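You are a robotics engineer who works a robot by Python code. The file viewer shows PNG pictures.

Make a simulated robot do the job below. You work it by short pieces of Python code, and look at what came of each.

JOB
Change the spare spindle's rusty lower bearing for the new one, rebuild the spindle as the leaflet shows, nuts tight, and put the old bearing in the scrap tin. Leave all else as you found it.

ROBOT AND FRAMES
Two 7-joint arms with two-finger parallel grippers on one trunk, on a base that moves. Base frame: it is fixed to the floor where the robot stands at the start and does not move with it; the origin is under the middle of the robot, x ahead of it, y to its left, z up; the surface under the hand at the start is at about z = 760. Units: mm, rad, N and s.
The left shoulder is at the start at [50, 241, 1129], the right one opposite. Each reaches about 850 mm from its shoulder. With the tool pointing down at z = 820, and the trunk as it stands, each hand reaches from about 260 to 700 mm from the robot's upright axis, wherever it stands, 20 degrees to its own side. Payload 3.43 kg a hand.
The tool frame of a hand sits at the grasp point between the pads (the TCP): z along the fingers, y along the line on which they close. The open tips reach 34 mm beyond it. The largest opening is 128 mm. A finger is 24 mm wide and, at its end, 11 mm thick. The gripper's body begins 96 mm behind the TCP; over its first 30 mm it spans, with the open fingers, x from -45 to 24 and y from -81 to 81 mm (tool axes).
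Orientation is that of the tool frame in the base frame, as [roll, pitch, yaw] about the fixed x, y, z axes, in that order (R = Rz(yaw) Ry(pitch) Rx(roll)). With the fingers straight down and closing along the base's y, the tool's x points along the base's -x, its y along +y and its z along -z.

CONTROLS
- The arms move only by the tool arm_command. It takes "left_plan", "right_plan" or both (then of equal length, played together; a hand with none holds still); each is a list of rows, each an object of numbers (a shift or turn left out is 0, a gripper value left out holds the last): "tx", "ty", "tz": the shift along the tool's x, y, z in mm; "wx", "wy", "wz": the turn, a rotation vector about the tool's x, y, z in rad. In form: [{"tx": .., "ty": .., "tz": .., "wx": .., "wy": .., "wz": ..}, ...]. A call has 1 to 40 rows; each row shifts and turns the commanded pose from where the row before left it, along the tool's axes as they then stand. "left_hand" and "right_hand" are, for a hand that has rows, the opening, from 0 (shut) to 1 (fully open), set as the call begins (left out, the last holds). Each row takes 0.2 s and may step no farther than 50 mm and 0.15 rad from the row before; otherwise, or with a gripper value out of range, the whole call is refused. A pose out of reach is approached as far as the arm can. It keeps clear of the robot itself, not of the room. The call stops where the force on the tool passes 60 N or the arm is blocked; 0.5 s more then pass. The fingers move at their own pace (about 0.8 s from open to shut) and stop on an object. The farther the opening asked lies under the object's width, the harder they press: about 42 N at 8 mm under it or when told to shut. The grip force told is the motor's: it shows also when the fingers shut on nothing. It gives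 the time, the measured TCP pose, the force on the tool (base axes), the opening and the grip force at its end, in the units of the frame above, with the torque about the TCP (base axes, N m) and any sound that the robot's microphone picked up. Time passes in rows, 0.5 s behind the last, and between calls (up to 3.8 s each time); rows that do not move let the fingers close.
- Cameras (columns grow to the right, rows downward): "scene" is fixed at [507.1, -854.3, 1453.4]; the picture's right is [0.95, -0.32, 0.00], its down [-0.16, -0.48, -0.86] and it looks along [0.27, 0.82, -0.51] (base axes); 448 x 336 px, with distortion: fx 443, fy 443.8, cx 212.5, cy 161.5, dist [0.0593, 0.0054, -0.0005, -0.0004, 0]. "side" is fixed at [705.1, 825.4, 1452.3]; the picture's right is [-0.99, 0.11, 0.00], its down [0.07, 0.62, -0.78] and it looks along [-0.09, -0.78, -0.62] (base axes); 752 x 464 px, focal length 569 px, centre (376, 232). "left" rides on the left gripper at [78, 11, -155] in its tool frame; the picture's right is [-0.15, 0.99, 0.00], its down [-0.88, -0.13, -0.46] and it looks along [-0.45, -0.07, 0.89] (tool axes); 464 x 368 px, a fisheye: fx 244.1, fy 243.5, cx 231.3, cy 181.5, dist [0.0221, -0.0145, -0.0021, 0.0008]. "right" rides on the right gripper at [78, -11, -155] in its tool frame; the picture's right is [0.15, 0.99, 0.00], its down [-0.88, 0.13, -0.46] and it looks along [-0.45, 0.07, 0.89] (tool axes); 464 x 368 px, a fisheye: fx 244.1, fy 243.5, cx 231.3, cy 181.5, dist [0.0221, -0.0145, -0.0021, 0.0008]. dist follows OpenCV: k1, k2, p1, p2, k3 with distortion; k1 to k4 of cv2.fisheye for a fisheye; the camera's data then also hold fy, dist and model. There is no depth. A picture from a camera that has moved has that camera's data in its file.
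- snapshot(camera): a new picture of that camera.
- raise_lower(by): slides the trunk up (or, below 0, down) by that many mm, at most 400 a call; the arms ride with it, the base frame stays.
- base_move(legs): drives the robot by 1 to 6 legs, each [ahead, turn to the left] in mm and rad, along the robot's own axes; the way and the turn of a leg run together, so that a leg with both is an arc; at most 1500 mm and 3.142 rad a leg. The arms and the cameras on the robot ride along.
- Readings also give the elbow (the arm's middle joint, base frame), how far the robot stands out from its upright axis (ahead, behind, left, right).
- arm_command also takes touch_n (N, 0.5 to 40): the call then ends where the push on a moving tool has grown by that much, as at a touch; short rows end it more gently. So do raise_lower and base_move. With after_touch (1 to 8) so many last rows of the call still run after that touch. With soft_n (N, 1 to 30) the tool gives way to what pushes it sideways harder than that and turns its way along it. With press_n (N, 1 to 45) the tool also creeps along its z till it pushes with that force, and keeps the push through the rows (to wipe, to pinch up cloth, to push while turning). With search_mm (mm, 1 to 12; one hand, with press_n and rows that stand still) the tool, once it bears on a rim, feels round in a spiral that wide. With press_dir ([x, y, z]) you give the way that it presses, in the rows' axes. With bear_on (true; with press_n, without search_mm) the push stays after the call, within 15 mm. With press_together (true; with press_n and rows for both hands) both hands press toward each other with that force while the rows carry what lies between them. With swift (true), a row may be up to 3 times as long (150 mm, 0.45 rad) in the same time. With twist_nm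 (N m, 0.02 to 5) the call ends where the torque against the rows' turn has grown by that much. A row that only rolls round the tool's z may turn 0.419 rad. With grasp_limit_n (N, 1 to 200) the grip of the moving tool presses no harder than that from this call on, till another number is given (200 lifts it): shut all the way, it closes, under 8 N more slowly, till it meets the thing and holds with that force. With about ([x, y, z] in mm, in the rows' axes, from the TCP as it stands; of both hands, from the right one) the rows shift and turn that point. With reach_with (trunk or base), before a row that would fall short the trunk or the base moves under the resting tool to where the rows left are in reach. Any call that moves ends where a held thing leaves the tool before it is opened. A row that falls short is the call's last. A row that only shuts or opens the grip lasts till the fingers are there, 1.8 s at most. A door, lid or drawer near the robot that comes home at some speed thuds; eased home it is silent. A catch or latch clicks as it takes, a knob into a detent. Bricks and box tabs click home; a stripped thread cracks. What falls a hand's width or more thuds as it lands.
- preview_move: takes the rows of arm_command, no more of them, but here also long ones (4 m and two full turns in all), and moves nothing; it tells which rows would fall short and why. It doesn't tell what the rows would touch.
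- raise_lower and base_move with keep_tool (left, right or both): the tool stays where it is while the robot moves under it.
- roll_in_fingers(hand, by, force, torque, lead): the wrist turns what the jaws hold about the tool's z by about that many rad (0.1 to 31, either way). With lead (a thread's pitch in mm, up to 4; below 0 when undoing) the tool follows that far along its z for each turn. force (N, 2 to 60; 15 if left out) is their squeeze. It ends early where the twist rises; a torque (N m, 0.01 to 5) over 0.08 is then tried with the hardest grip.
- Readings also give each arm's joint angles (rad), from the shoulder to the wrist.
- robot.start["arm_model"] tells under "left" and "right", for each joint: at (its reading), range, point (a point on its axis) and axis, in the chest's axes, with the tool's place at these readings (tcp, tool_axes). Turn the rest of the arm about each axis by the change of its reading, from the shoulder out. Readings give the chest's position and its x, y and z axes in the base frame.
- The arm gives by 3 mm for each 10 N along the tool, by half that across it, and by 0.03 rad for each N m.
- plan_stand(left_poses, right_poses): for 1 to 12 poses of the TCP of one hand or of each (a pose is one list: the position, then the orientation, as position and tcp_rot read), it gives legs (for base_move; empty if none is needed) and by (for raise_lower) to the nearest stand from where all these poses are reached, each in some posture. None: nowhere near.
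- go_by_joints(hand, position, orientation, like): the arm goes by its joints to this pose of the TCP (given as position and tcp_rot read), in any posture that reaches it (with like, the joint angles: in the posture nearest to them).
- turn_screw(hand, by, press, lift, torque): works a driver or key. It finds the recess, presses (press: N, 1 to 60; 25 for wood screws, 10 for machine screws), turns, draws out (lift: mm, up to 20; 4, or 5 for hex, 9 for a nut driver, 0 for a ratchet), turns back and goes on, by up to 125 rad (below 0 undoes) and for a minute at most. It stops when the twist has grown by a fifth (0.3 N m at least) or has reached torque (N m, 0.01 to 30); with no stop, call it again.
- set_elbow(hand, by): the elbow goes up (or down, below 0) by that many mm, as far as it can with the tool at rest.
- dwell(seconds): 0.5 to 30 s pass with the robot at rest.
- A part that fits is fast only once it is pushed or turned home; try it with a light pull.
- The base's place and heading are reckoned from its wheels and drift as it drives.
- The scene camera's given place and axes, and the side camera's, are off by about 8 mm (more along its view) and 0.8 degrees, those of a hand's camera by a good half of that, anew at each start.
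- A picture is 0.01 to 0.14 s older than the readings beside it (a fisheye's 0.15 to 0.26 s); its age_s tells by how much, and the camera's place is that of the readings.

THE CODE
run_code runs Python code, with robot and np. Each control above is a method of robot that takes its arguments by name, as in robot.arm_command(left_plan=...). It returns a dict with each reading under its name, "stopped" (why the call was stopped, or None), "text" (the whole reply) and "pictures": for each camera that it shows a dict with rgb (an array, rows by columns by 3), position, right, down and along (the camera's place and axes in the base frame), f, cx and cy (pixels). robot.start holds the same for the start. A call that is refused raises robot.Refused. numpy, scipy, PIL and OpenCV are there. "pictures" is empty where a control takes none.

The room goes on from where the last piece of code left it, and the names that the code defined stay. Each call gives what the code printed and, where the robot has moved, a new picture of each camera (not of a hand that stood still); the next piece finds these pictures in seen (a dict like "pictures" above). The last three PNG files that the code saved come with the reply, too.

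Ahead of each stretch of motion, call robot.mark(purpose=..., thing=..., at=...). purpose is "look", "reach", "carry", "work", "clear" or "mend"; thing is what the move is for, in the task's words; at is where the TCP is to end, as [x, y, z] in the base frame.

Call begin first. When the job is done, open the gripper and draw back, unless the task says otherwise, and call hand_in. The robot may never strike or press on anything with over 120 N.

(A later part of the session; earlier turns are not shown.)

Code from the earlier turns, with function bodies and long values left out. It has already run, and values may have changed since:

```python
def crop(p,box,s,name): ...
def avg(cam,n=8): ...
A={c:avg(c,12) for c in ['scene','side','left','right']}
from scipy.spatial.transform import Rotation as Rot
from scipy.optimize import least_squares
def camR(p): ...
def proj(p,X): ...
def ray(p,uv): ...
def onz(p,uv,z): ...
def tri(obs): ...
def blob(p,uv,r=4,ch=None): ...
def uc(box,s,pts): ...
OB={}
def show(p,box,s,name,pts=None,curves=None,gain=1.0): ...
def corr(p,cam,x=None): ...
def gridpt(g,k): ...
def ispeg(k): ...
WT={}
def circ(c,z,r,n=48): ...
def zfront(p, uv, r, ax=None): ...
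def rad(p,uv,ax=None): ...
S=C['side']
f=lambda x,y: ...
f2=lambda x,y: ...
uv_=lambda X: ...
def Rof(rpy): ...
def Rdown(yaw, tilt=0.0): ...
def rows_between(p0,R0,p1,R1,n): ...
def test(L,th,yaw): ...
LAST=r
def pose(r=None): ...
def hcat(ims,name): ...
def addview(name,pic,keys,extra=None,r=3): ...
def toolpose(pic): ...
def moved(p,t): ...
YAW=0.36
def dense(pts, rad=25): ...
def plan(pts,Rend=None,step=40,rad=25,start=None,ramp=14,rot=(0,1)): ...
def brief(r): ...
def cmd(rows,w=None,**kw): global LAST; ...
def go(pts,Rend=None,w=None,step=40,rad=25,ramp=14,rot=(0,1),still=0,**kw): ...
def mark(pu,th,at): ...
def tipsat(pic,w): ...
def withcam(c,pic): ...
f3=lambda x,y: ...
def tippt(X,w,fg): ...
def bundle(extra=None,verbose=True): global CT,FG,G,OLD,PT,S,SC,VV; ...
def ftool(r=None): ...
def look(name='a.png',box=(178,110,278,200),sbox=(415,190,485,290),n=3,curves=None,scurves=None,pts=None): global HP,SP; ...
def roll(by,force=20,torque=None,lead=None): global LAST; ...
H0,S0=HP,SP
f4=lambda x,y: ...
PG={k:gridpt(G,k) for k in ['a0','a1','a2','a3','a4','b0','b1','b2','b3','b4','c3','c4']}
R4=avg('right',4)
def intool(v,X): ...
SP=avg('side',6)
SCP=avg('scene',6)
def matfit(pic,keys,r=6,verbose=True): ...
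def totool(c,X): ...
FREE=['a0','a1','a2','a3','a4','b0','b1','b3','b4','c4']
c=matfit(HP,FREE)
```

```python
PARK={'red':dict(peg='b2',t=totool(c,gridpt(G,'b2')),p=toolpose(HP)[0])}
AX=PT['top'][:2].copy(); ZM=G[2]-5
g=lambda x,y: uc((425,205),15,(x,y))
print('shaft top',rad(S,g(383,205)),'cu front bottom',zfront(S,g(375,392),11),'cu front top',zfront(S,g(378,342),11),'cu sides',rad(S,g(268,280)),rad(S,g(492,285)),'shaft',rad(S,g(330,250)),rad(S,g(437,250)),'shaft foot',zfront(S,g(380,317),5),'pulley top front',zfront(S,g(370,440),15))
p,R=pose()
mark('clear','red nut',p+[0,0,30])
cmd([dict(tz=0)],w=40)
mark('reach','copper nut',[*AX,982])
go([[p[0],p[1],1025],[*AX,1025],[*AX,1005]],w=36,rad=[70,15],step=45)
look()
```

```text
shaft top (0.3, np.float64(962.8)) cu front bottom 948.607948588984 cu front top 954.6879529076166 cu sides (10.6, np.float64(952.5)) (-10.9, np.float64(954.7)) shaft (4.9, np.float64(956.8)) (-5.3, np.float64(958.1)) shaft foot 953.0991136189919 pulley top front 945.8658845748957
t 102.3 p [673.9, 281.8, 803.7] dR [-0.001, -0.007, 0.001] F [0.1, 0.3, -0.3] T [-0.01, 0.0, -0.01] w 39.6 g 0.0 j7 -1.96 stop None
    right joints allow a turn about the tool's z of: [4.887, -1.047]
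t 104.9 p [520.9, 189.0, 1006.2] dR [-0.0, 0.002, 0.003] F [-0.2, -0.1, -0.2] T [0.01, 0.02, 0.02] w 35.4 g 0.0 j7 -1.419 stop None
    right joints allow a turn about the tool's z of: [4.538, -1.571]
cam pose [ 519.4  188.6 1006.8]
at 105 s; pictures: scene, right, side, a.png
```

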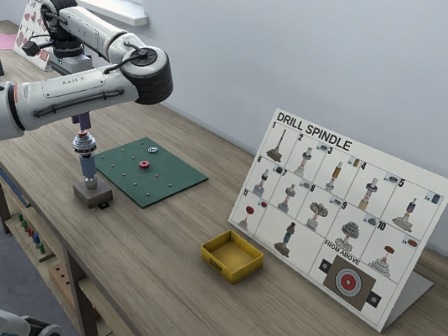

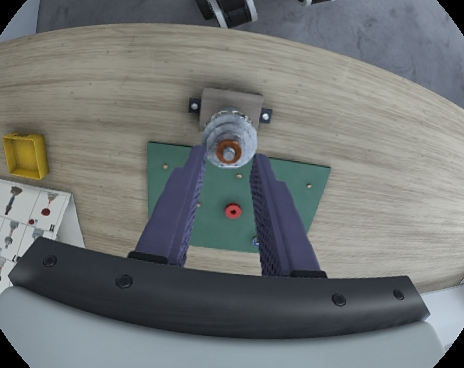

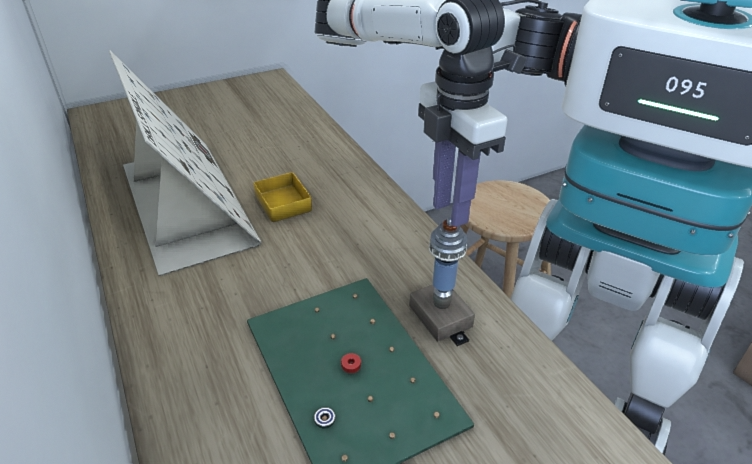

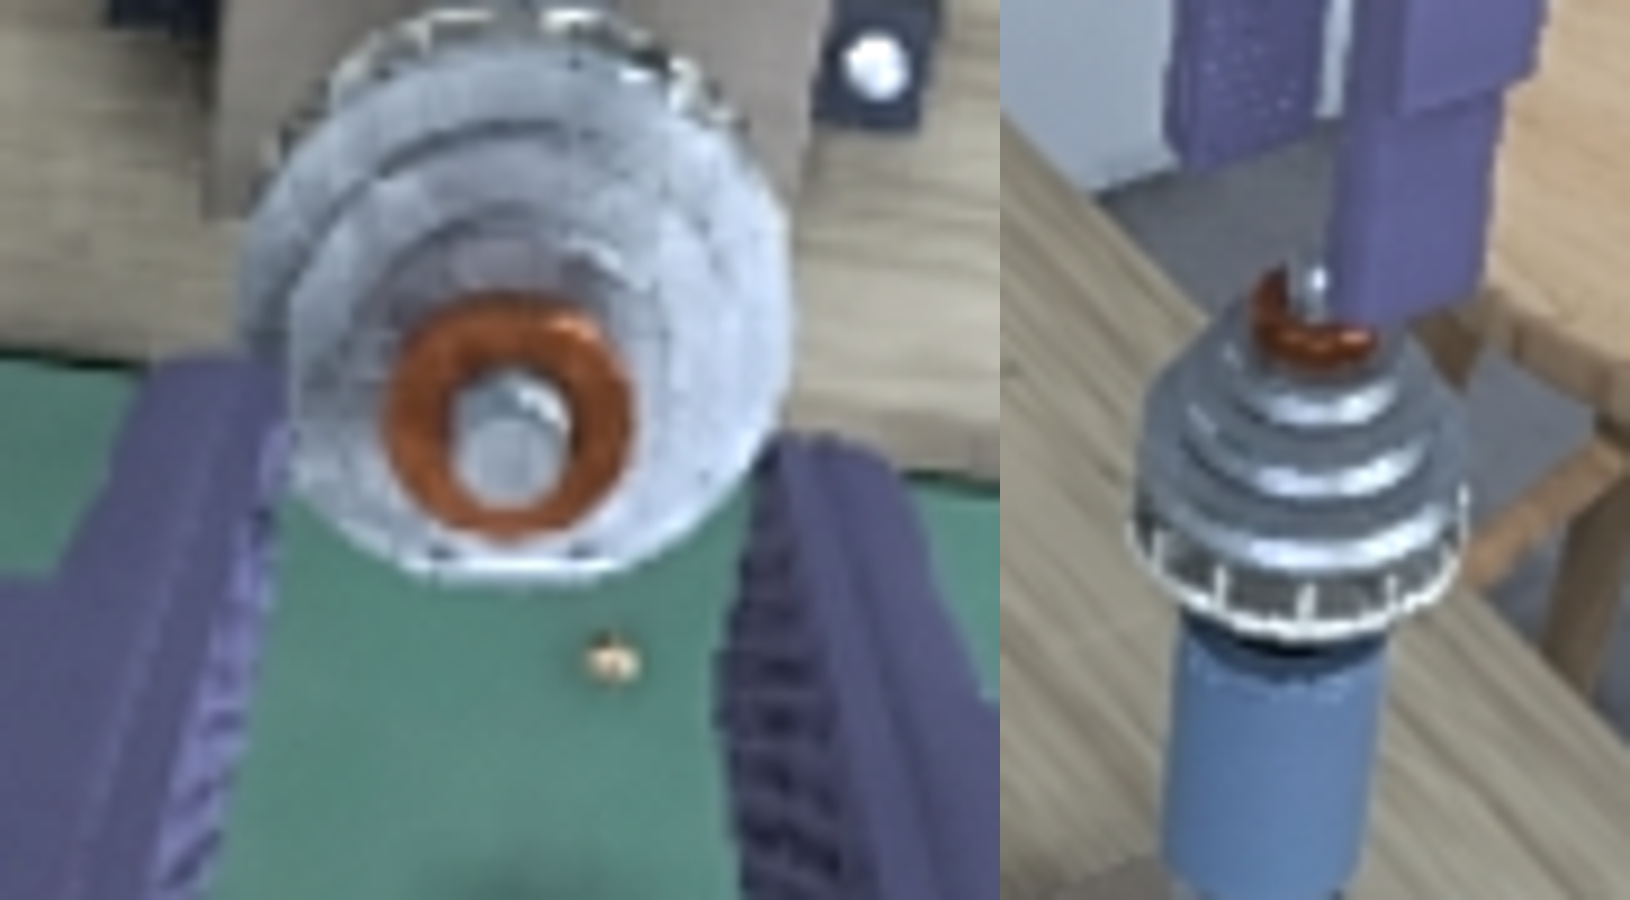

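```python
def intoolz(uv,z):
    d=ray(CT,uv)[0]; return CT['position']+d*(z-CT['position'][2])/d[2]
def bright(im): return im.mean(2)
R5=HP; addview('R5',R5,['a0','a2','a4'],r=3)
c5=corr(R5,'right')
for k in('s0','s1'): OB[k]['R5']=blob(R5,proj(c5,PT[k])[0],4,bright)
OB['st']={'R5':np.array([228.6,154.9]),'side':uc((425,205),15,(383,205)),'scene':uc((68,120),22.5,(310,192))}
WT[('st','side')]=0.5; WT[('st','scene')]=0.5
EXTRA=lambda pt,g,C,V: list((pt['st']-pt['top'])[:2]/0.15)+[(g[4]-70)/0.1,(g[5]-65)/0.1]
bundle(EXTRA)
print(intool('R5',PT['st']))
```

```text
cost 41.1 356 old [-0.962 -0.767  0.   ] fg [-0.47  0.61  0.  ]
grid [655.914, 135.835, 769.849, 0.361, 69.987, 65.01] [0.73 0.64 1.15 0.   0.09 0.08]
scene [3.3 0.8 9.4] [-0.16 -0.07  0.34]
side [ 2.2 -3.7 -4.2] [-0.15  0.18  0.01]
left [ 1.7  1.  -7.8] [ 0.2  -0.03  0.02]
right [ 1.6 -2.6 12.7] [-0.28  0.04 -0.08]
top [518.3 188.5 967.8] [0.6 0.5 1.1]
s1 [498.  242.1 765. ] [0.7 0.6 1.3]
s0 [538.4 134.7 764.9] [0.7 0.6 1.3]
nb [718.3 367.5 773. ] [1.  0.9 1.4]
m00 [631.8  88.4 764.8] [0.8 0.7 1.2]
m10 [836.4 166.7 764.7] [1.  1.  1.2]
m01 [514.9 397.3 764.9] [0.8 0.7 1.2]
m11 [719.2 475.3 764.8] [1.  1.  1.3]
st [518.3 188.5 962.3] [0.6 0.5 1.2]
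big []
tips [[0.4, 0.6], [-0.1, -0.1], [0.0, 0.1], [-0.2, 0.1], [0.0, -0.4], [-0.3, -0.2], [0.2, -0.2], [-0.3, 0.2]] [[0.1, -0.1], [0.1, 0.3], [0.2, -0.0], [0.0, -0.5], [-0.3, -0.2]]
R1 [ 437.7  363.9 1113.6] [-0.2  0.9  0.1] top in tool [  85.7  -173.83  144.75]
R2 [ 516.4  189.5 1023.6] [-1.1 -0.5 -1.7] top in tool [-1.71 -1.6  55.75]
R3 [ 518.6  188.7 1001.5] [-0.3 -1.3 -0.4] top in tool [ 0.24  0.07 33.65]
R4 [675.7 283.6 834.6] [ 0.3 -0.3  1.7] top in tool [ 180.09  -33.61 -134.12]
R5 [ 520.8  189.7 1007.7] [1.3 1.1 0.9] top in tool [ 2.7  -0.31 39.89]
[ 2.69991158 -0.35567259 45.43783517]
at 105 s; pictures: none, as the robot has not moved
```

```python
AX=PT['st'][:2].copy(); ZT=PT['st'][2]; ZM=G[2]-5
mark('reach','copper ring',[*AX,981.3])
cmd([dict(tx=2.7,ty=-.36,tz=10),dict(tz=11),dict(tz=5.4)],w=32)
cmd([dict(tz=0)]*2,w=0,grasp_limit_n=20); print(ftool())
look('b.png')
mark('work','copper ring',[*AX,990])
cmd([dict(tz=-1.5),dict(tz=-2),dict(tz=-3)],touch_n=6); print(ftool())
look()
```

```text
t 106.0 p [519.4, 187.1, 980.7] dR [-0.001, 0.01, 0.002] F [0.4, 0.4, 0.0] T [-0.01, 0.03, -0.01] w 31.6 g 0.1 j7 -1.417 stop None
    right joints allow a turn about the tool's z of: [4.363, -1.571]
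t 107.0 p [519.2, 187.3, 980.9] dR [0.002, 0.004, -0.001] F [0.9, 0.5, 0.3] T [0.0, 0.02, 0.02] w 29.4 g 20.1 j7 -1.41 stop None
    right joints allow a turn about the tool's z of: [4.363, -1.571]
(array([-1. ,  0.2, -0.3]), array([-0.007,  0.019, -0.02 ]))
cam pose [518.4 188.4 980.5]
t 108.1 p [518.3, 188.2, 987.1] dR [0.0, 0.003, -0.001] F [0.4, -0.6, -1.6] T [-0.03, 0.01, 0.01] w 29.3 g 20.2 j7 -1.412 stop None
    right joints allow a turn about the tool's z of: [4.538, -1.571]
(array([-0.2, -0.7,  1.6]), array([ 0.025,  0.02 , -0.01 ]))
cam pose [518.6 187.8 986.6]
at 108 s; pictures: scene, right, side, b.png, a.png
```

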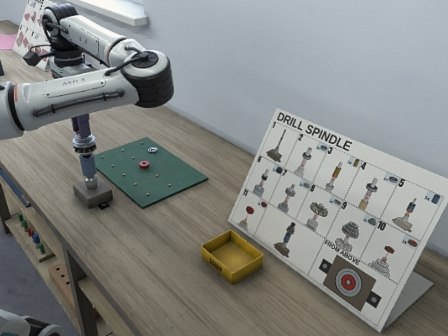

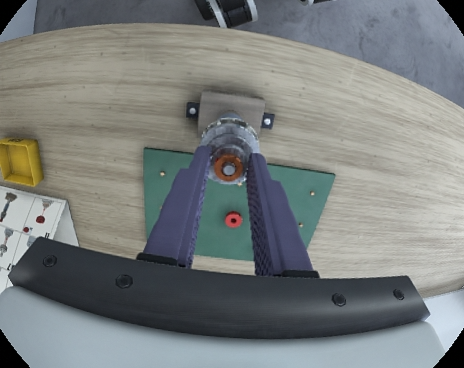

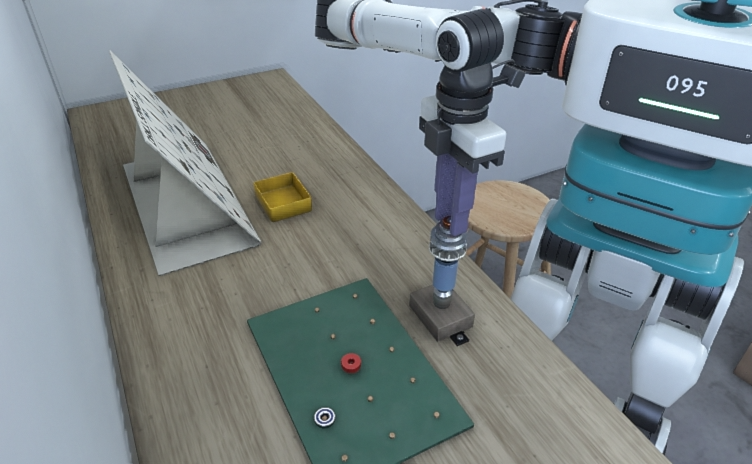

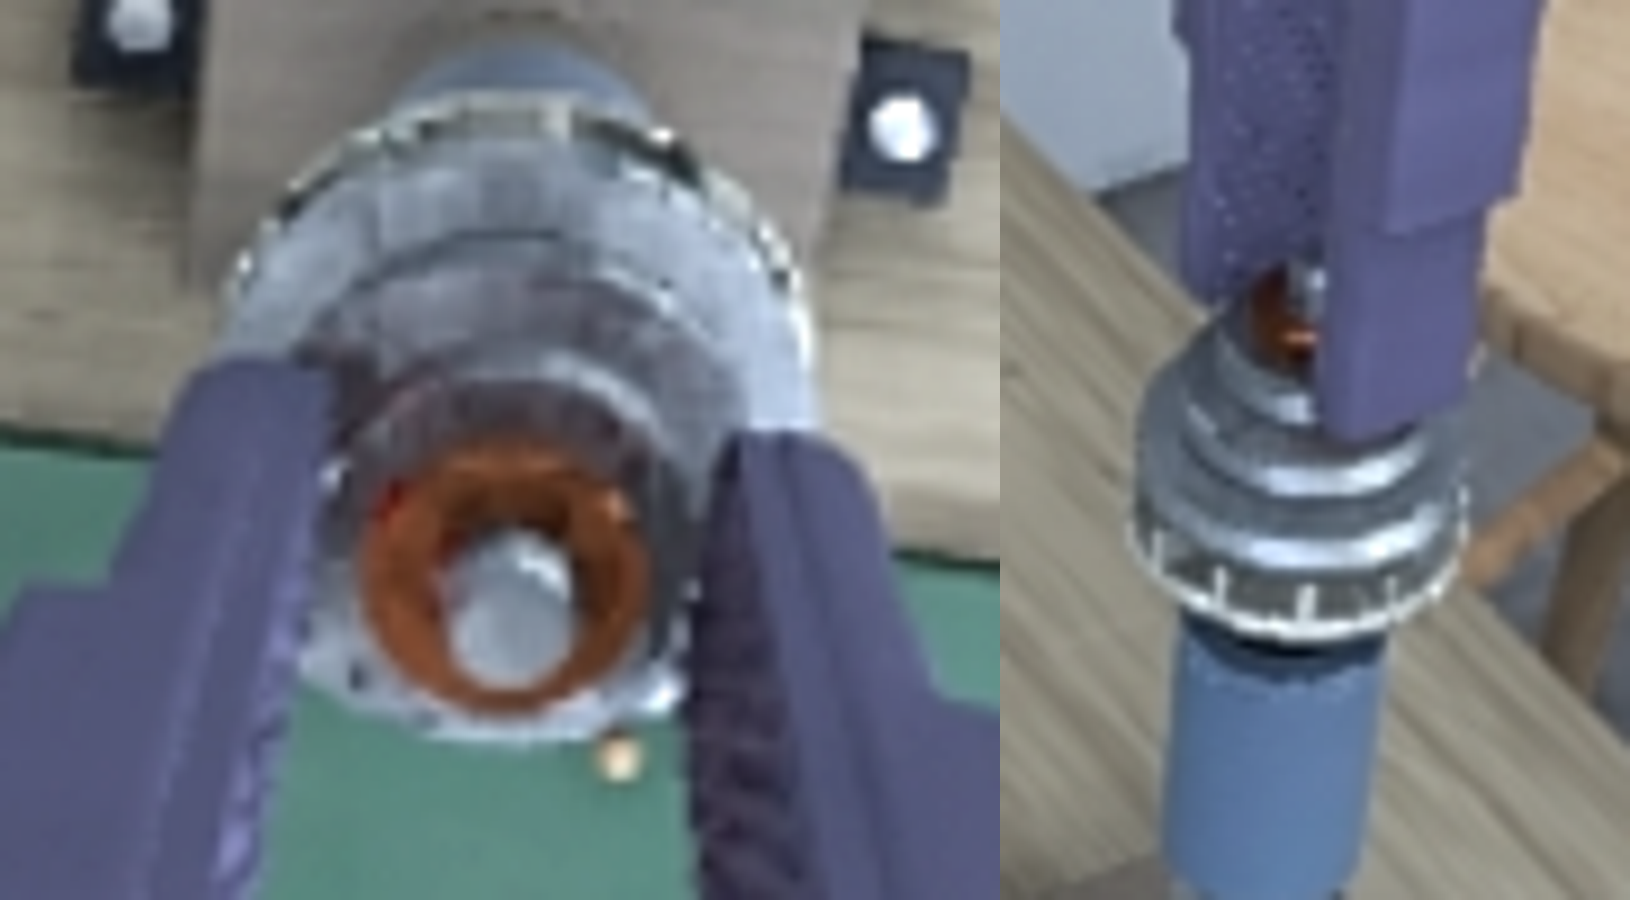

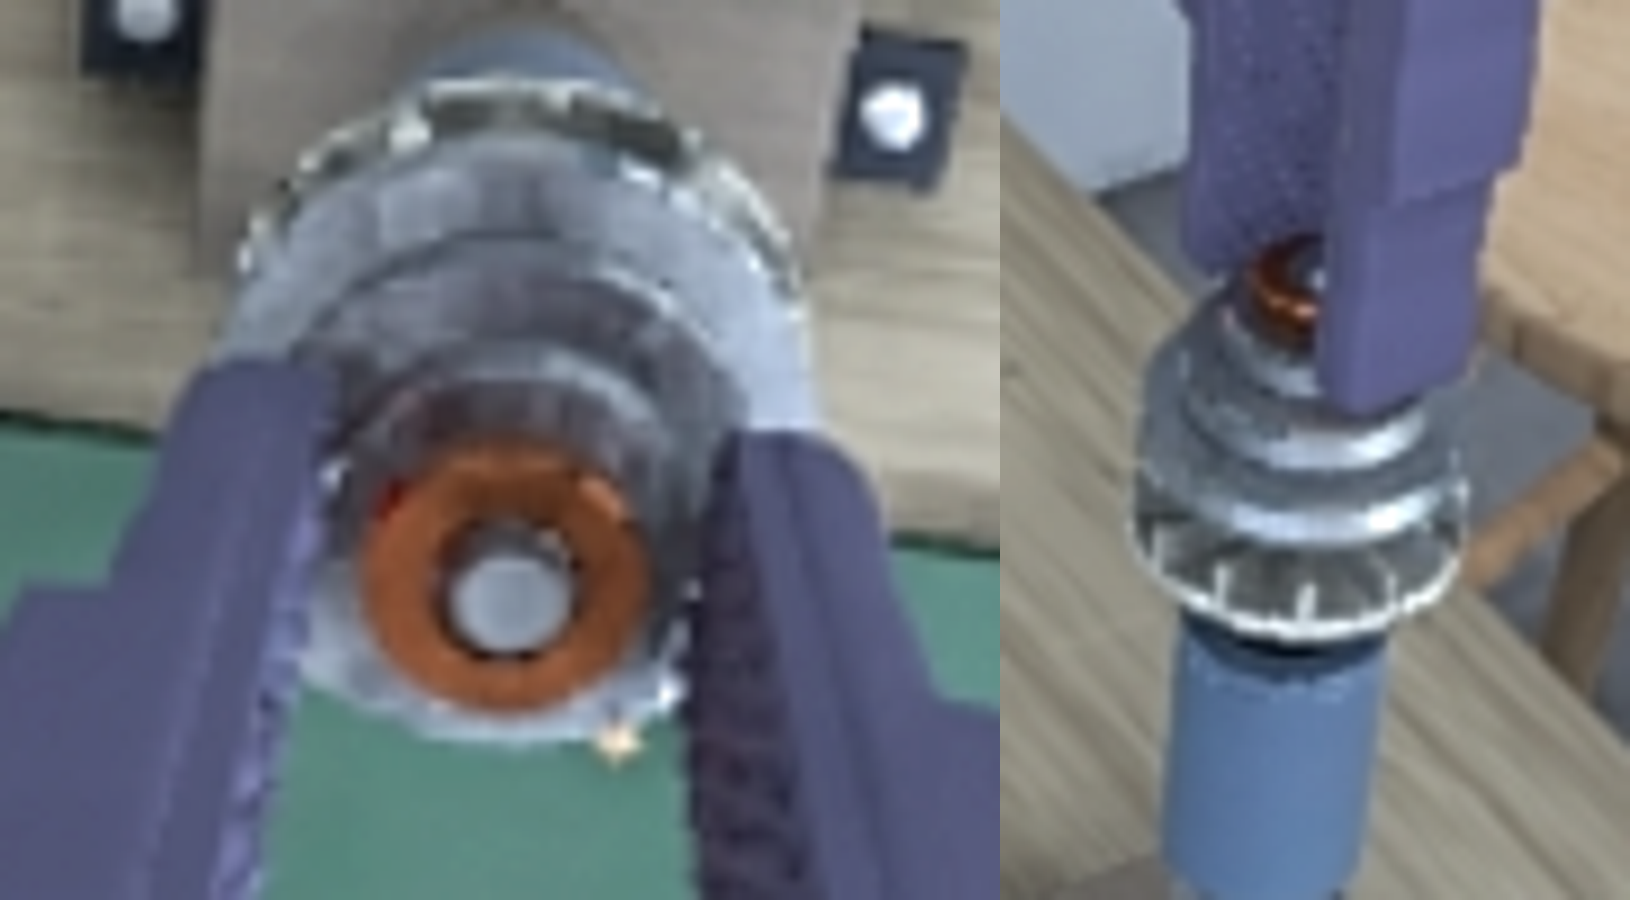

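```python
HPa=HP
ims=[]
for zp,zc in [(31,24),(33,26)]:
    ims.append(show(HP,(200,130,260,195),13,None,None,[proj(CT,circ((0,0),zp,15)),proj(CT,circ((0,0),zc,11)),proj(CT,circ((0,0),zp+9,21.2)),proj(CT,circ((0,0),zp+18,27.5))],gain=1.3))
hcat(ims,'a.png')
print(intoolz(uc((178,110),10,(510,600)),24.3))
# side view of the stack before lifting
S00=A['side']; ims=[]
for zp in (946,948):
    ims.append(show(S0,(425,205,475,265),15,None,None,[proj(S,circ(AX,zp,15)),proj(S,circ(AX,zp-9,21.2)),proj(S,circ(AX,zp-18,27.5)),proj(S,circ(AX,zp-27,27.5))]))
hcat(ims,'b.png')
```

```text
[-0.84118391  0.20471611 24.3       ]
at 108 s; pictures: a.png, b.png
```

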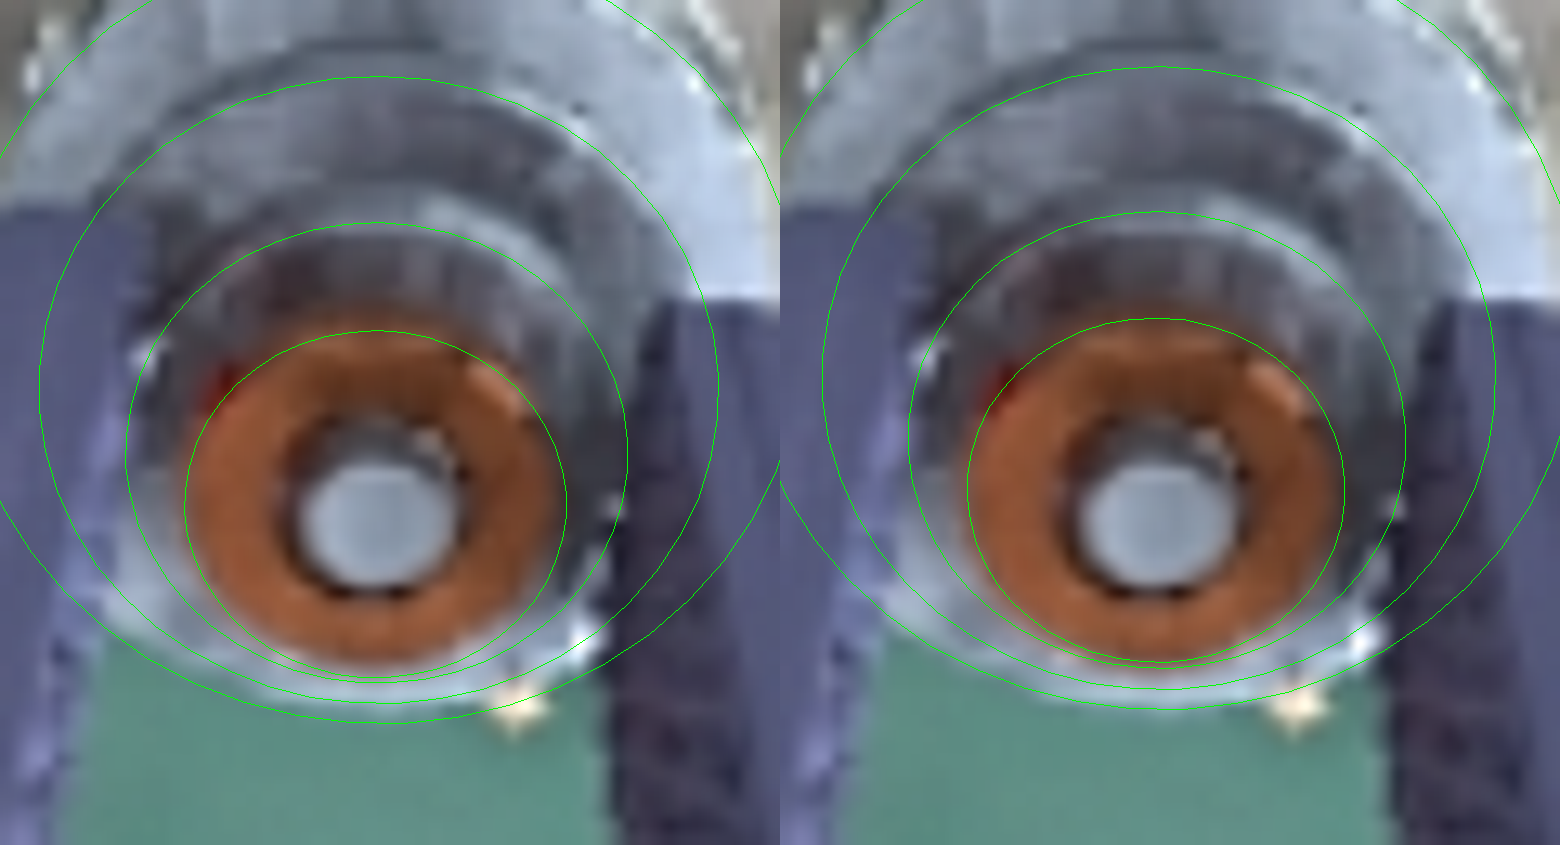

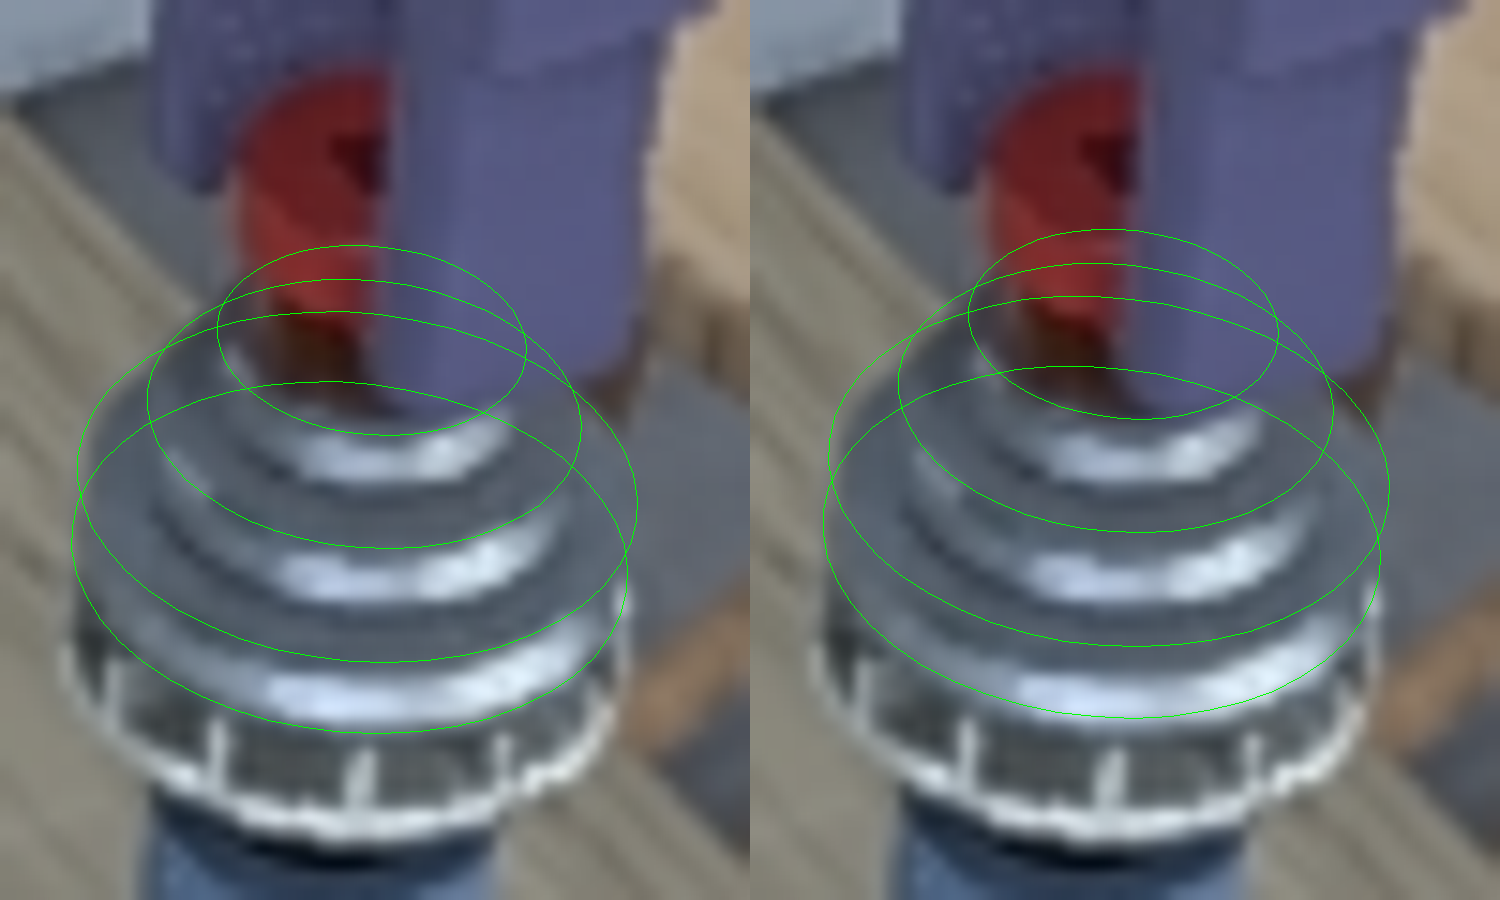

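```python
mark('mend','pulley',[*AX,980.7])
cmd([dict(tz=4),dict(tz=2.3)],touch_n=5)
cmd([dict(tz=0),dict(tz=0),dict(tz=0),dict(tz=-3)],w=34)
cmd([dict(tz=0)]*4,w=0,grasp_limit_n=20); print(ftool())
look()
```

```text
t 108.8 p [517.6, 187.3, 980.8] dR [0.003, 0.002, -0.001] F [1.0, 1.1, 0.5] T [0.0, 0.01, 0.0] w 29.3 g 20.3 j7 -1.412 stop None
    right joints allow a turn about the tool's z of: [4.363, -1.571]
t 110.5 p [517.6, 186.8, 983.0] dR [0.003, 0.002, -0.001] F [0.6, 0.6, -0.3] T [0.01, 0.01, 0.02] w 36.3 g 0.1 j7 -1.412 stop None
    right joints allow a turn about the tool's z of: [4.363, -1.571]
t 112.7 p [517.2, 187.9, 984.8] dR [0.004, 0.003, 0.001] F [0.4, 0.1, -0.1] T [-0.01, -0.01, -0.01] w 21.0 g 20.3 j7 -1.414 stop None
    right joints allow a turn about the tool's z of: [4.363, -1.571]
(array([-0.4, -0. ,  0.1]), array([ 0.013, -0.006,  0.01 ]))
cam pose [518.8 186.8 984.8]
at 113 s; pictures: scene, right, side, a.png
```

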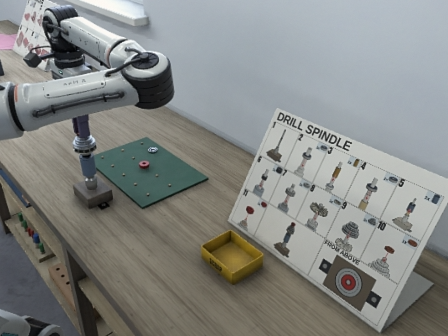

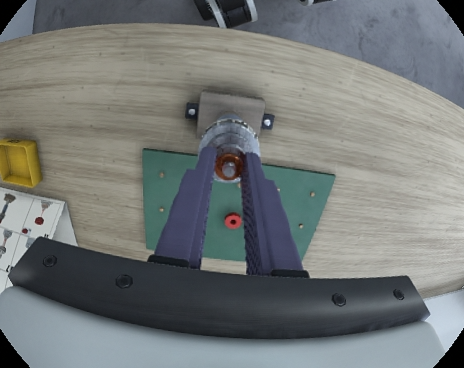

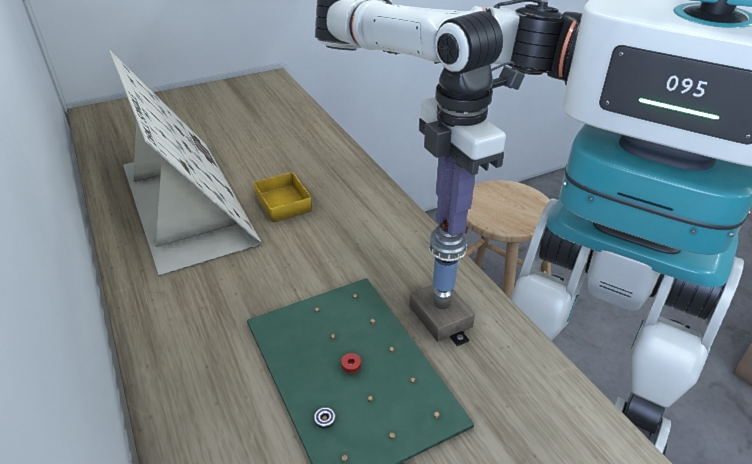

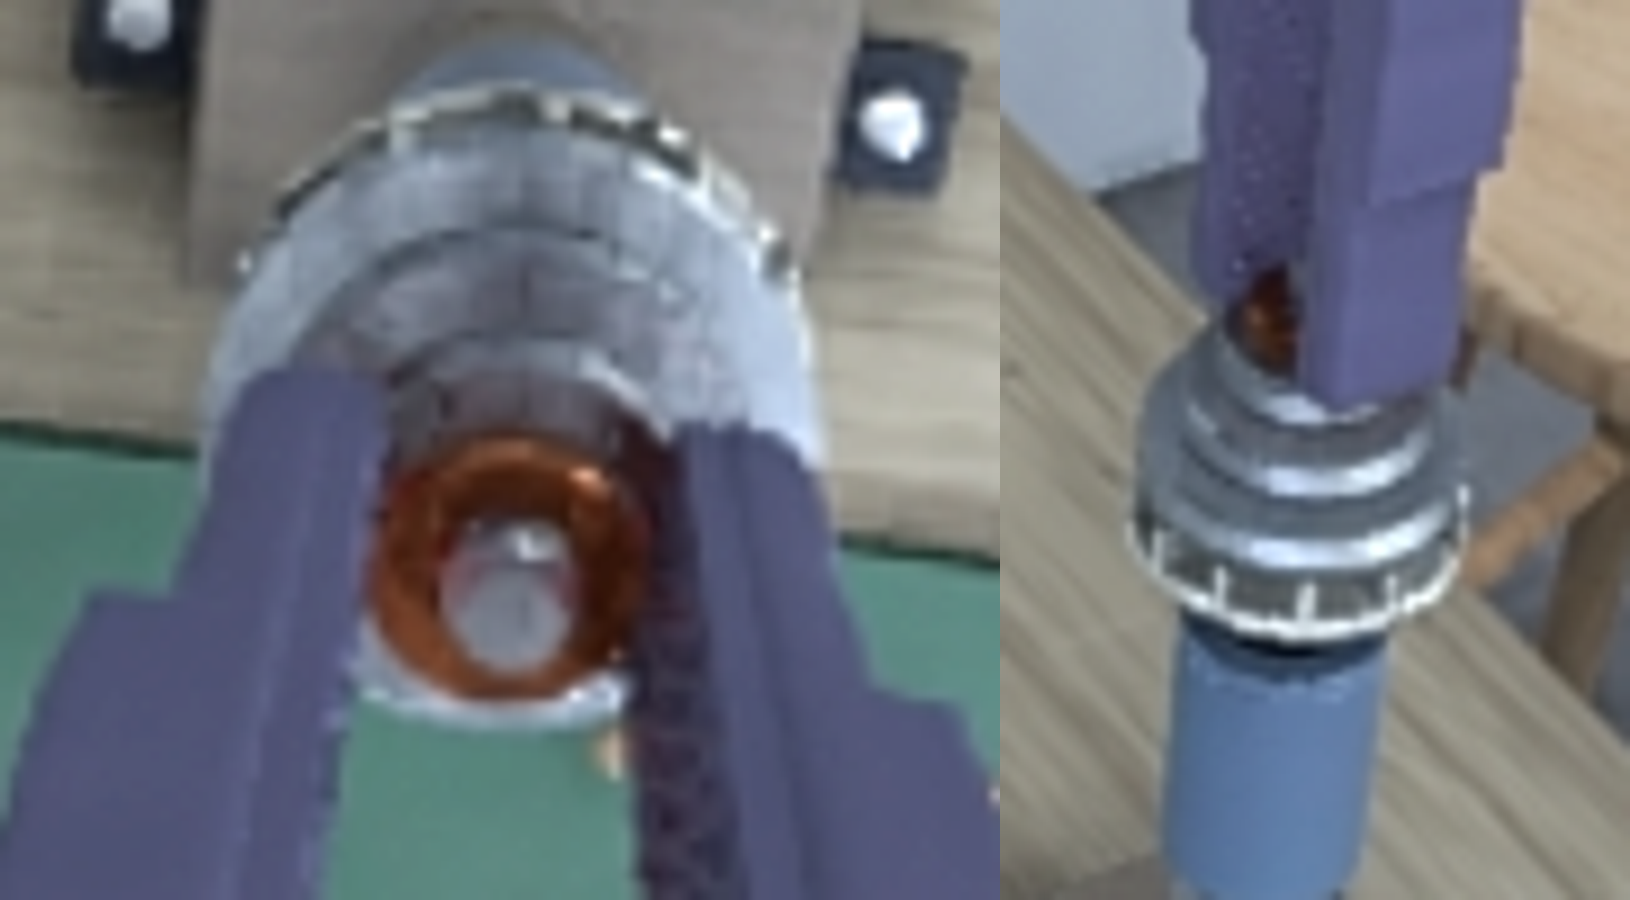

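```python
EST=[np.array([518.2,187.4,984.5]),Rot.from_rotvec([0.002,0.002,0]).as_matrix()@Rdown(YAW)]
def fuse(p,R,gp,gr):
    EST[0]=EST[0]+gp*(p-EST[0]); EST[1]=Rot.from_rotvec(gr*Rot.from_matrix(R@EST[1].T).as_rotvec()).as_matrix()@EST[1]
def cmd(rows,w=None,**kw):
    global LAST
    if w is not None: kw['right_hand']=float(np.clip(w/128,0,1))
    r=robot.arm_command(right_plan=rows,**kw); LAST=r
    for q in rows:
        EST[0]=EST[0]+EST[1]@np.array([q.get(k,0) for k in('tx','ty','tz')]); EST[1]=EST[1]@Rot.from_rotvec([q.get(k,0) for k in('wx','wy','wz')]).as_matrix()
    p,R=pose(r)
    if np.linalg.norm(Rot.from_matrix(R@EST[1].T).as_rotvec())>0.03: EST[1]=R
    if r['stopped'] or np.linalg.norm(p-EST[0])>3 or any(k in kw for k in('press_n','soft_n')): fuse(p,R,1,0.2)
    else: fuse(p,R,0.4,0.15)
    brief(r); return r
def brief(r):
    p,R=pose(r); e=Rot.from_matrix(R@Rdown(YAW).T).as_rotvec(); F,T=ftool(r)
    print('t',r['time'],'p',p.tolist(),'dR',e.round(3).tolist(),'Ftool',F.tolist(),'T',T.round(2).tolist(),'w',r['right_width'],'g',r['right_finger_force'],'j7',r['right_joint angles'][6],'elb',round(r['right_elbow'][2]))
    std=('time','left_','right_','trunk travel','robot x','stands out','chest','right joints allow')
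    for l in r['text'].split('\n'):
        if l and not l.startswith(std): print('   ',l[:230])
def go(pts,Rend=None,w=None,step=45,rad=25,ramp=14,rot=(0,1),still=0,pre=(),**kw):
    return cmd(list(pre)+plan(pts,Rdown(YAW) if Rend is None else Rend,step,rad,start=(EST[0].copy(),EST[1].copy()),ramp=ramp,rot=rot)+[{'tz':0.0}]*still,w,**kw)
def here(): return EST[0].copy()
FREE=['a0','a1','a2','a3','a4','b0','b1','b3','b4','c4']
def topeg(k,name,zh,zlift,bottom,box=(150,90,310,230)):
    P=gridpt(G,k); p=here()
    mark('carry',name,[*P[:2],ZM+bottom])
    go([[p[0],p[1],zlift],[*P[:2],max(zh,zlift-60)],[*P[:2],zh]],rad=[15,100])
    return pegview(k,box)
def pegview(k,box=(150,90,310,230),curves=None):
    global HP,CM
    HP=avg('right',3); CM=matfit(HP,[q for q in FREE if q!=k]); t=totool(CM,gridpt(G,k)); print('peg in tool',t.round(2),'up',(camR(CT).T@camR(CM)@[0,0,1]).round(3))
    show(HP,box,1000/(box[2]-box[0]),'a.png',None,[proj(CM,circ(gridpt(G,q),G[2],3.5)) for q in FREE]+(curves or []),gain=1.4); return t
t=topeg('b3','copper washer',825,1025,36)
```

```text
t 115.4 p [652.2, 343.9, 821.3] dR [0.004, 0.003, 0.001] Ftool [-0.5, 0.0, -0.5] T [-0.0, 0.01, 0.0] w 21.0 g 20.9 j7 -1.937 elb 1098
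matfit res {'a0': 0.1, 'a1': 0.2, 'a2': 0.1, 'a3': 0.1, 'a4': 0.1, 'b0': 0.2, 'b1': 0.1, 'b4': 0.2, 'c4': 2.4}
peg in tool [-0.12 -1.06 52.8 ] up [ 0.001  0.002 -1.   ]
at 115 s; pictures: scene, right, side, a.png
```

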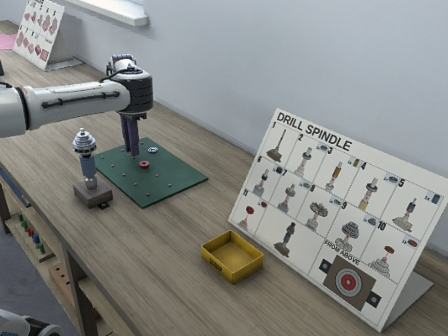

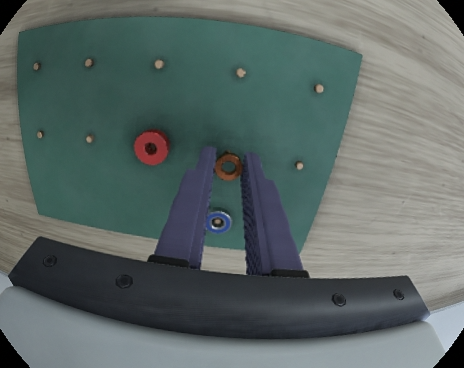

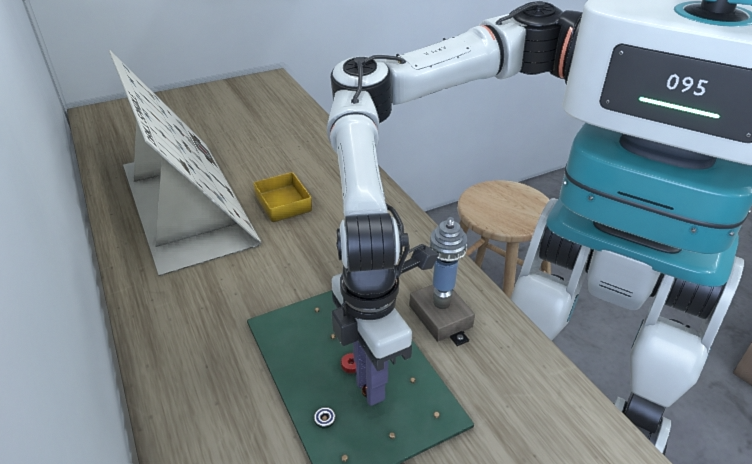

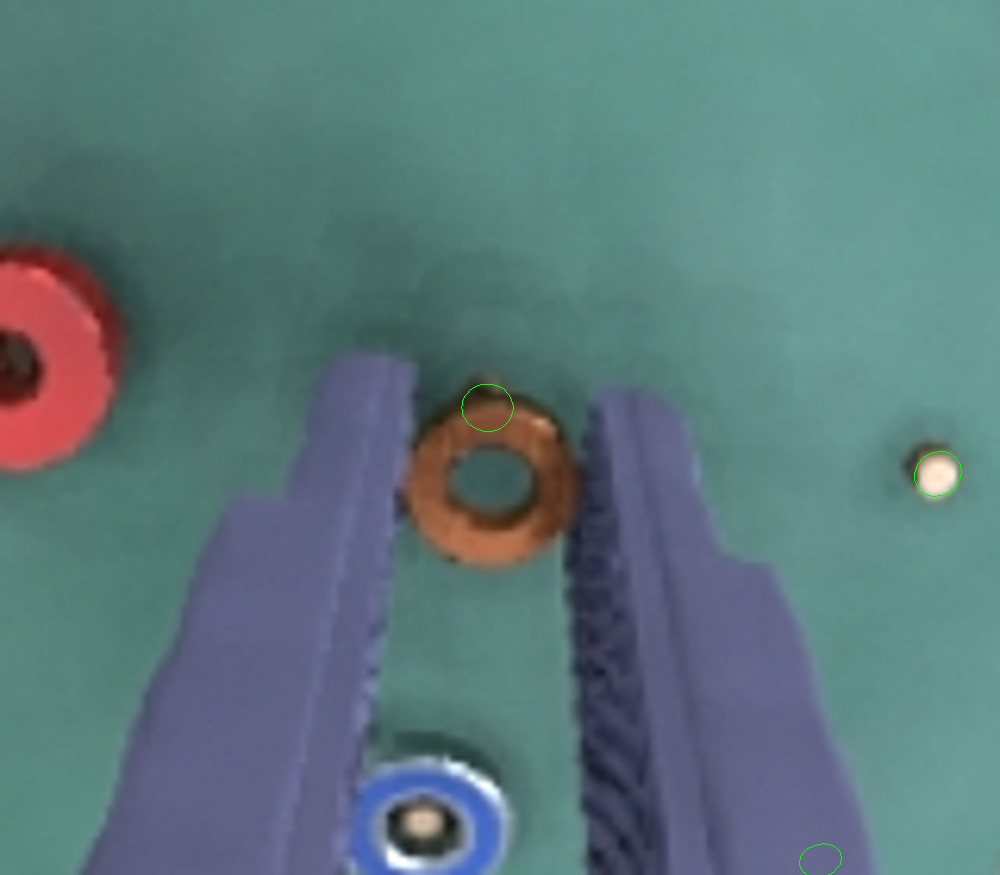

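```python
def lower(dx,dy,dz,slow=7,extra=4,touch=4):
    a=dz-slow; n=max(1,int(np.ceil(a/14)))
    rows=[dict(tx=float(dx) if i==0 else 0.,ty=float(dy) if i==0 else 0.,tz=float(a/n)) for i in range(n)]
    m=int(np.ceil((slow+extra)/2.5)); rows+=[dict(tz=float((slow+extra)/m))]*m
    return cmd(rows,touch_n=touch)
lower(t[0],t[1],t[2]+5-36)
t=pegview('b3',(190,130,270,200))
```

```text
t 117.6 p [653.1, 341.9, 800.8] dR [0.003, 0.002, 0.001] Ftool [0.7, 0.2, -0.5] T [0.06, 0.01, -0.02] w 21.0 g 20.7 j7 -1.941 elb 1089
    stopped in row 7 (right hand): the force on the tool changed by as much as was asked; the commanded pose now lies on the row's line, as far along as the tool got
matfit res {'a0': 0.1, 'a1': 0.1, 'a2': 0.6, 'a3': 0.2, 'a4': 0.1, 'b0': 0.2, 'b1': 0.2, 'b4': 0.1, 'c4': 5.6}
peg in tool [-0.49  0.86 30.89] up [-0.     0.001 -1.   ]
at 118 s; pictures: scene, right, side, a.png
```

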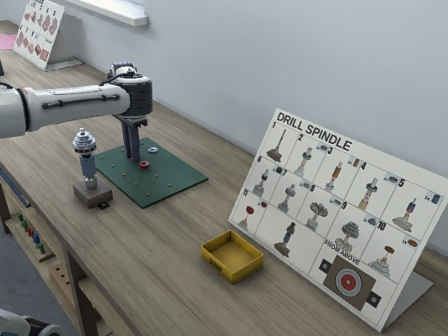

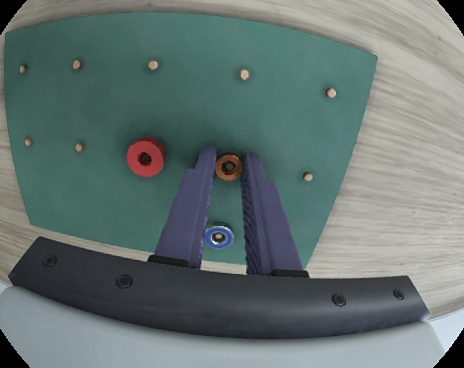

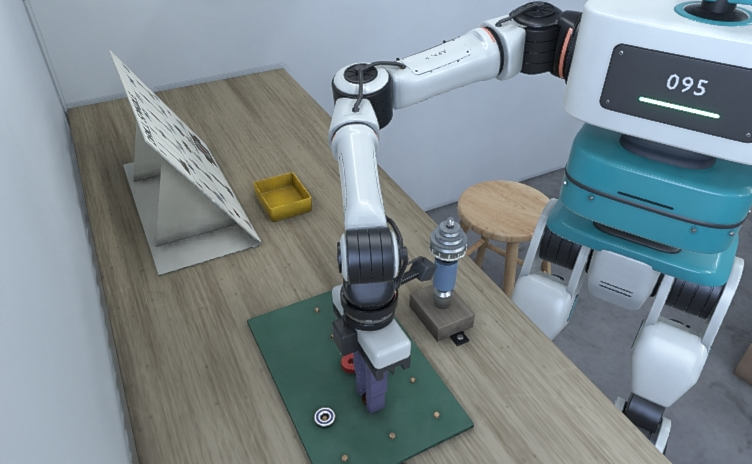

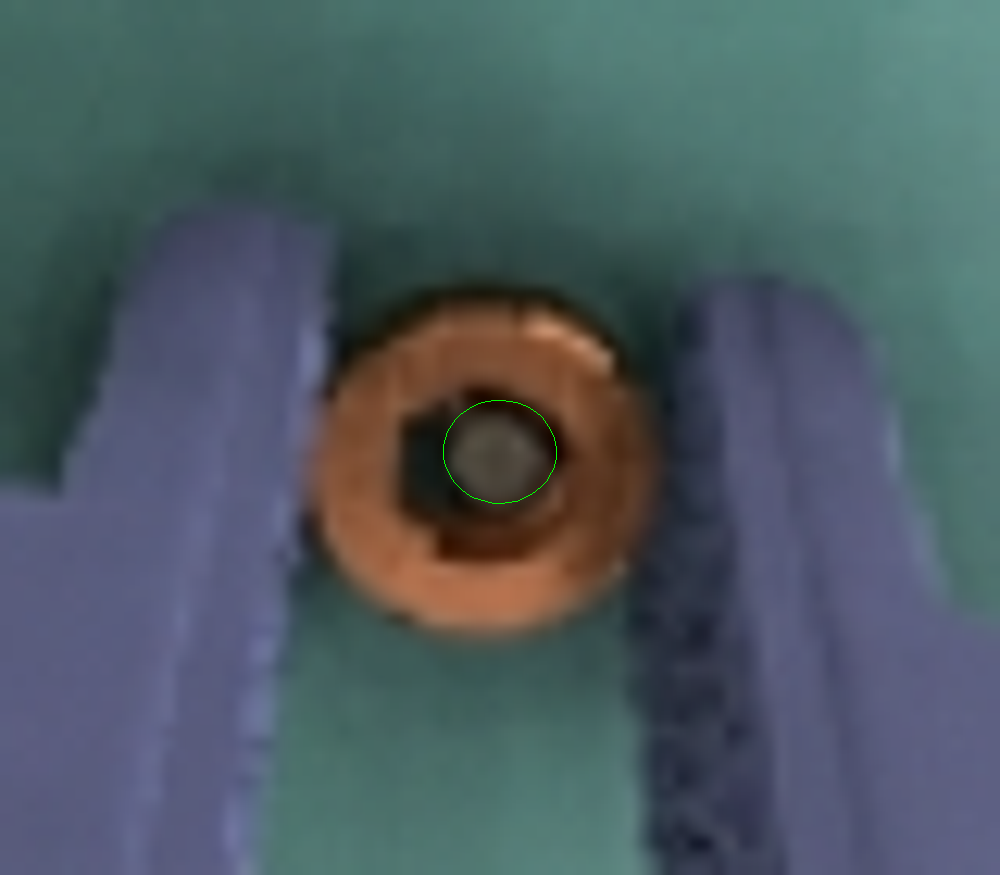

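```python
def park(name,k,w):
    PARK[name]=dict(peg=k,t=totool(CM,gridpt(G,k)),p=here(),pic=HP,w=LAST['right_width']); FREE.remove(k)
    mark('clear',name,here()+[0,0,30]); cmd([dict(tz=0)],w=w)
def toshaft(name,z,w=None,purpose='reach',zover=1025,zend=None,Rend=None):
    p=here(); mark(purpose,name,[*AX,z if zend is None else zend])
    return go([[p[0],p[1],zover],[*AX,zover],[*AX,z]],Rend=Rend,w=w,rad=[70,15])
def spfit(pic,st=None,verbose=False):
    c=corr(pic,'right'); pts=[];uv=[]
    for k in('s0','s1'): pts.append(PT[k]); uv.append(blob(pic,proj(c,PT[k])[0],4,bright))
    for k in FREE:
        P=gridpt(G,k); u=proj(c,P)[0]; b=blob(pic,u,3)
        if np.all(np.isfinite(b)):
            px=pic['rgb'][int(round(b[1])),int(round(b[0]))].astype(int)
            if px[0]-px[2]>12 and px[0]>=px[1] and np.abs(b-u).max()<3: pts.append(P); uv.append(b)
    wt=[0.3]*len(pts)
    if st is not None: pts.append(PT['st']); uv.append(np.array(st)); wt.append(0.1)
    pts=np.array(pts); uv=np.array(uv); wt=np.array(wt)[:,None]
    def res(x): return np.r_[((proj(corr(c,'right',x),pts)-uv)/wt).ravel(),x/[1,1,1,.003,.003,.003]]
    s=least_squares(res,np.zeros(6),loss='soft_l1',x_scale=[1,1,1,.003,.003,.003]); c2=corr(c,'right',s.x)
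    print('spfit n',len(pts),'res',np.abs(proj(c2,pts)-uv).max(1).round(1).tolist(),'shaft top in tool',totool(c2,PT['st']).round(2),'up',(camR(CT).T@camR(c2)@[0,0,1]).round(3))
    return c2
BX=(194,125,264,195)
def spview(rings=(),box=BX,sbox=(415,190,485,290),gain=1.3):
    global HP,SP,CS
    HP=avg('right',3); SP=avg('side',3); CS=spfit(HP)
    cv=[proj(CS,circ(AX,ZT,4.6))]+[proj(CS,circ(AX,z,r_)) for z,r_ in rings]
    hcat([show(HP,box,980/(box[3]-box[1]),None,None,cv,gain=gain),show(SP,sbox,980/(sbox[3]-sbox[1]),None,None,None,gain=1.1)],'a.png')
    return totool(CS,PT['st'])
def px(x,y,box=BX): return uc(box,980/(box[3]-box[1]),(x,y))
park('copper washer','b3',32)
toshaft('pulley',990,w=44,zend=974.7)
t=spview([(947.5,15)])
```

```text
t 118.3 p [653.1, 341.8, 800.8] dR [0.003, 0.002, 0.001] Ftool [0.5, 0.5, -0.7] T [0.02, 0.04, 0.03] w 31.8 g 0.0 j7 -1.941 elb 1090
t 121.1 p [516.9, 188.7, 992.5] dR [0.002, 0.002, 0.002] Ftool [-0.3, 0.1, -0.4] T [-0.04, 0.02, 0.01] w 44.1 g 0.0 j7 -1.407 elb 1170
spfit n 7 res [0.2, 0.0, 0.3, 0.1, 0.1, 0.1, 0.1] shaft top in tool [-0.7  -0.09 32.27] up [-0.003  0.003 -1.   ]
at 121 s; pictures: scene, right, side, a.png
```

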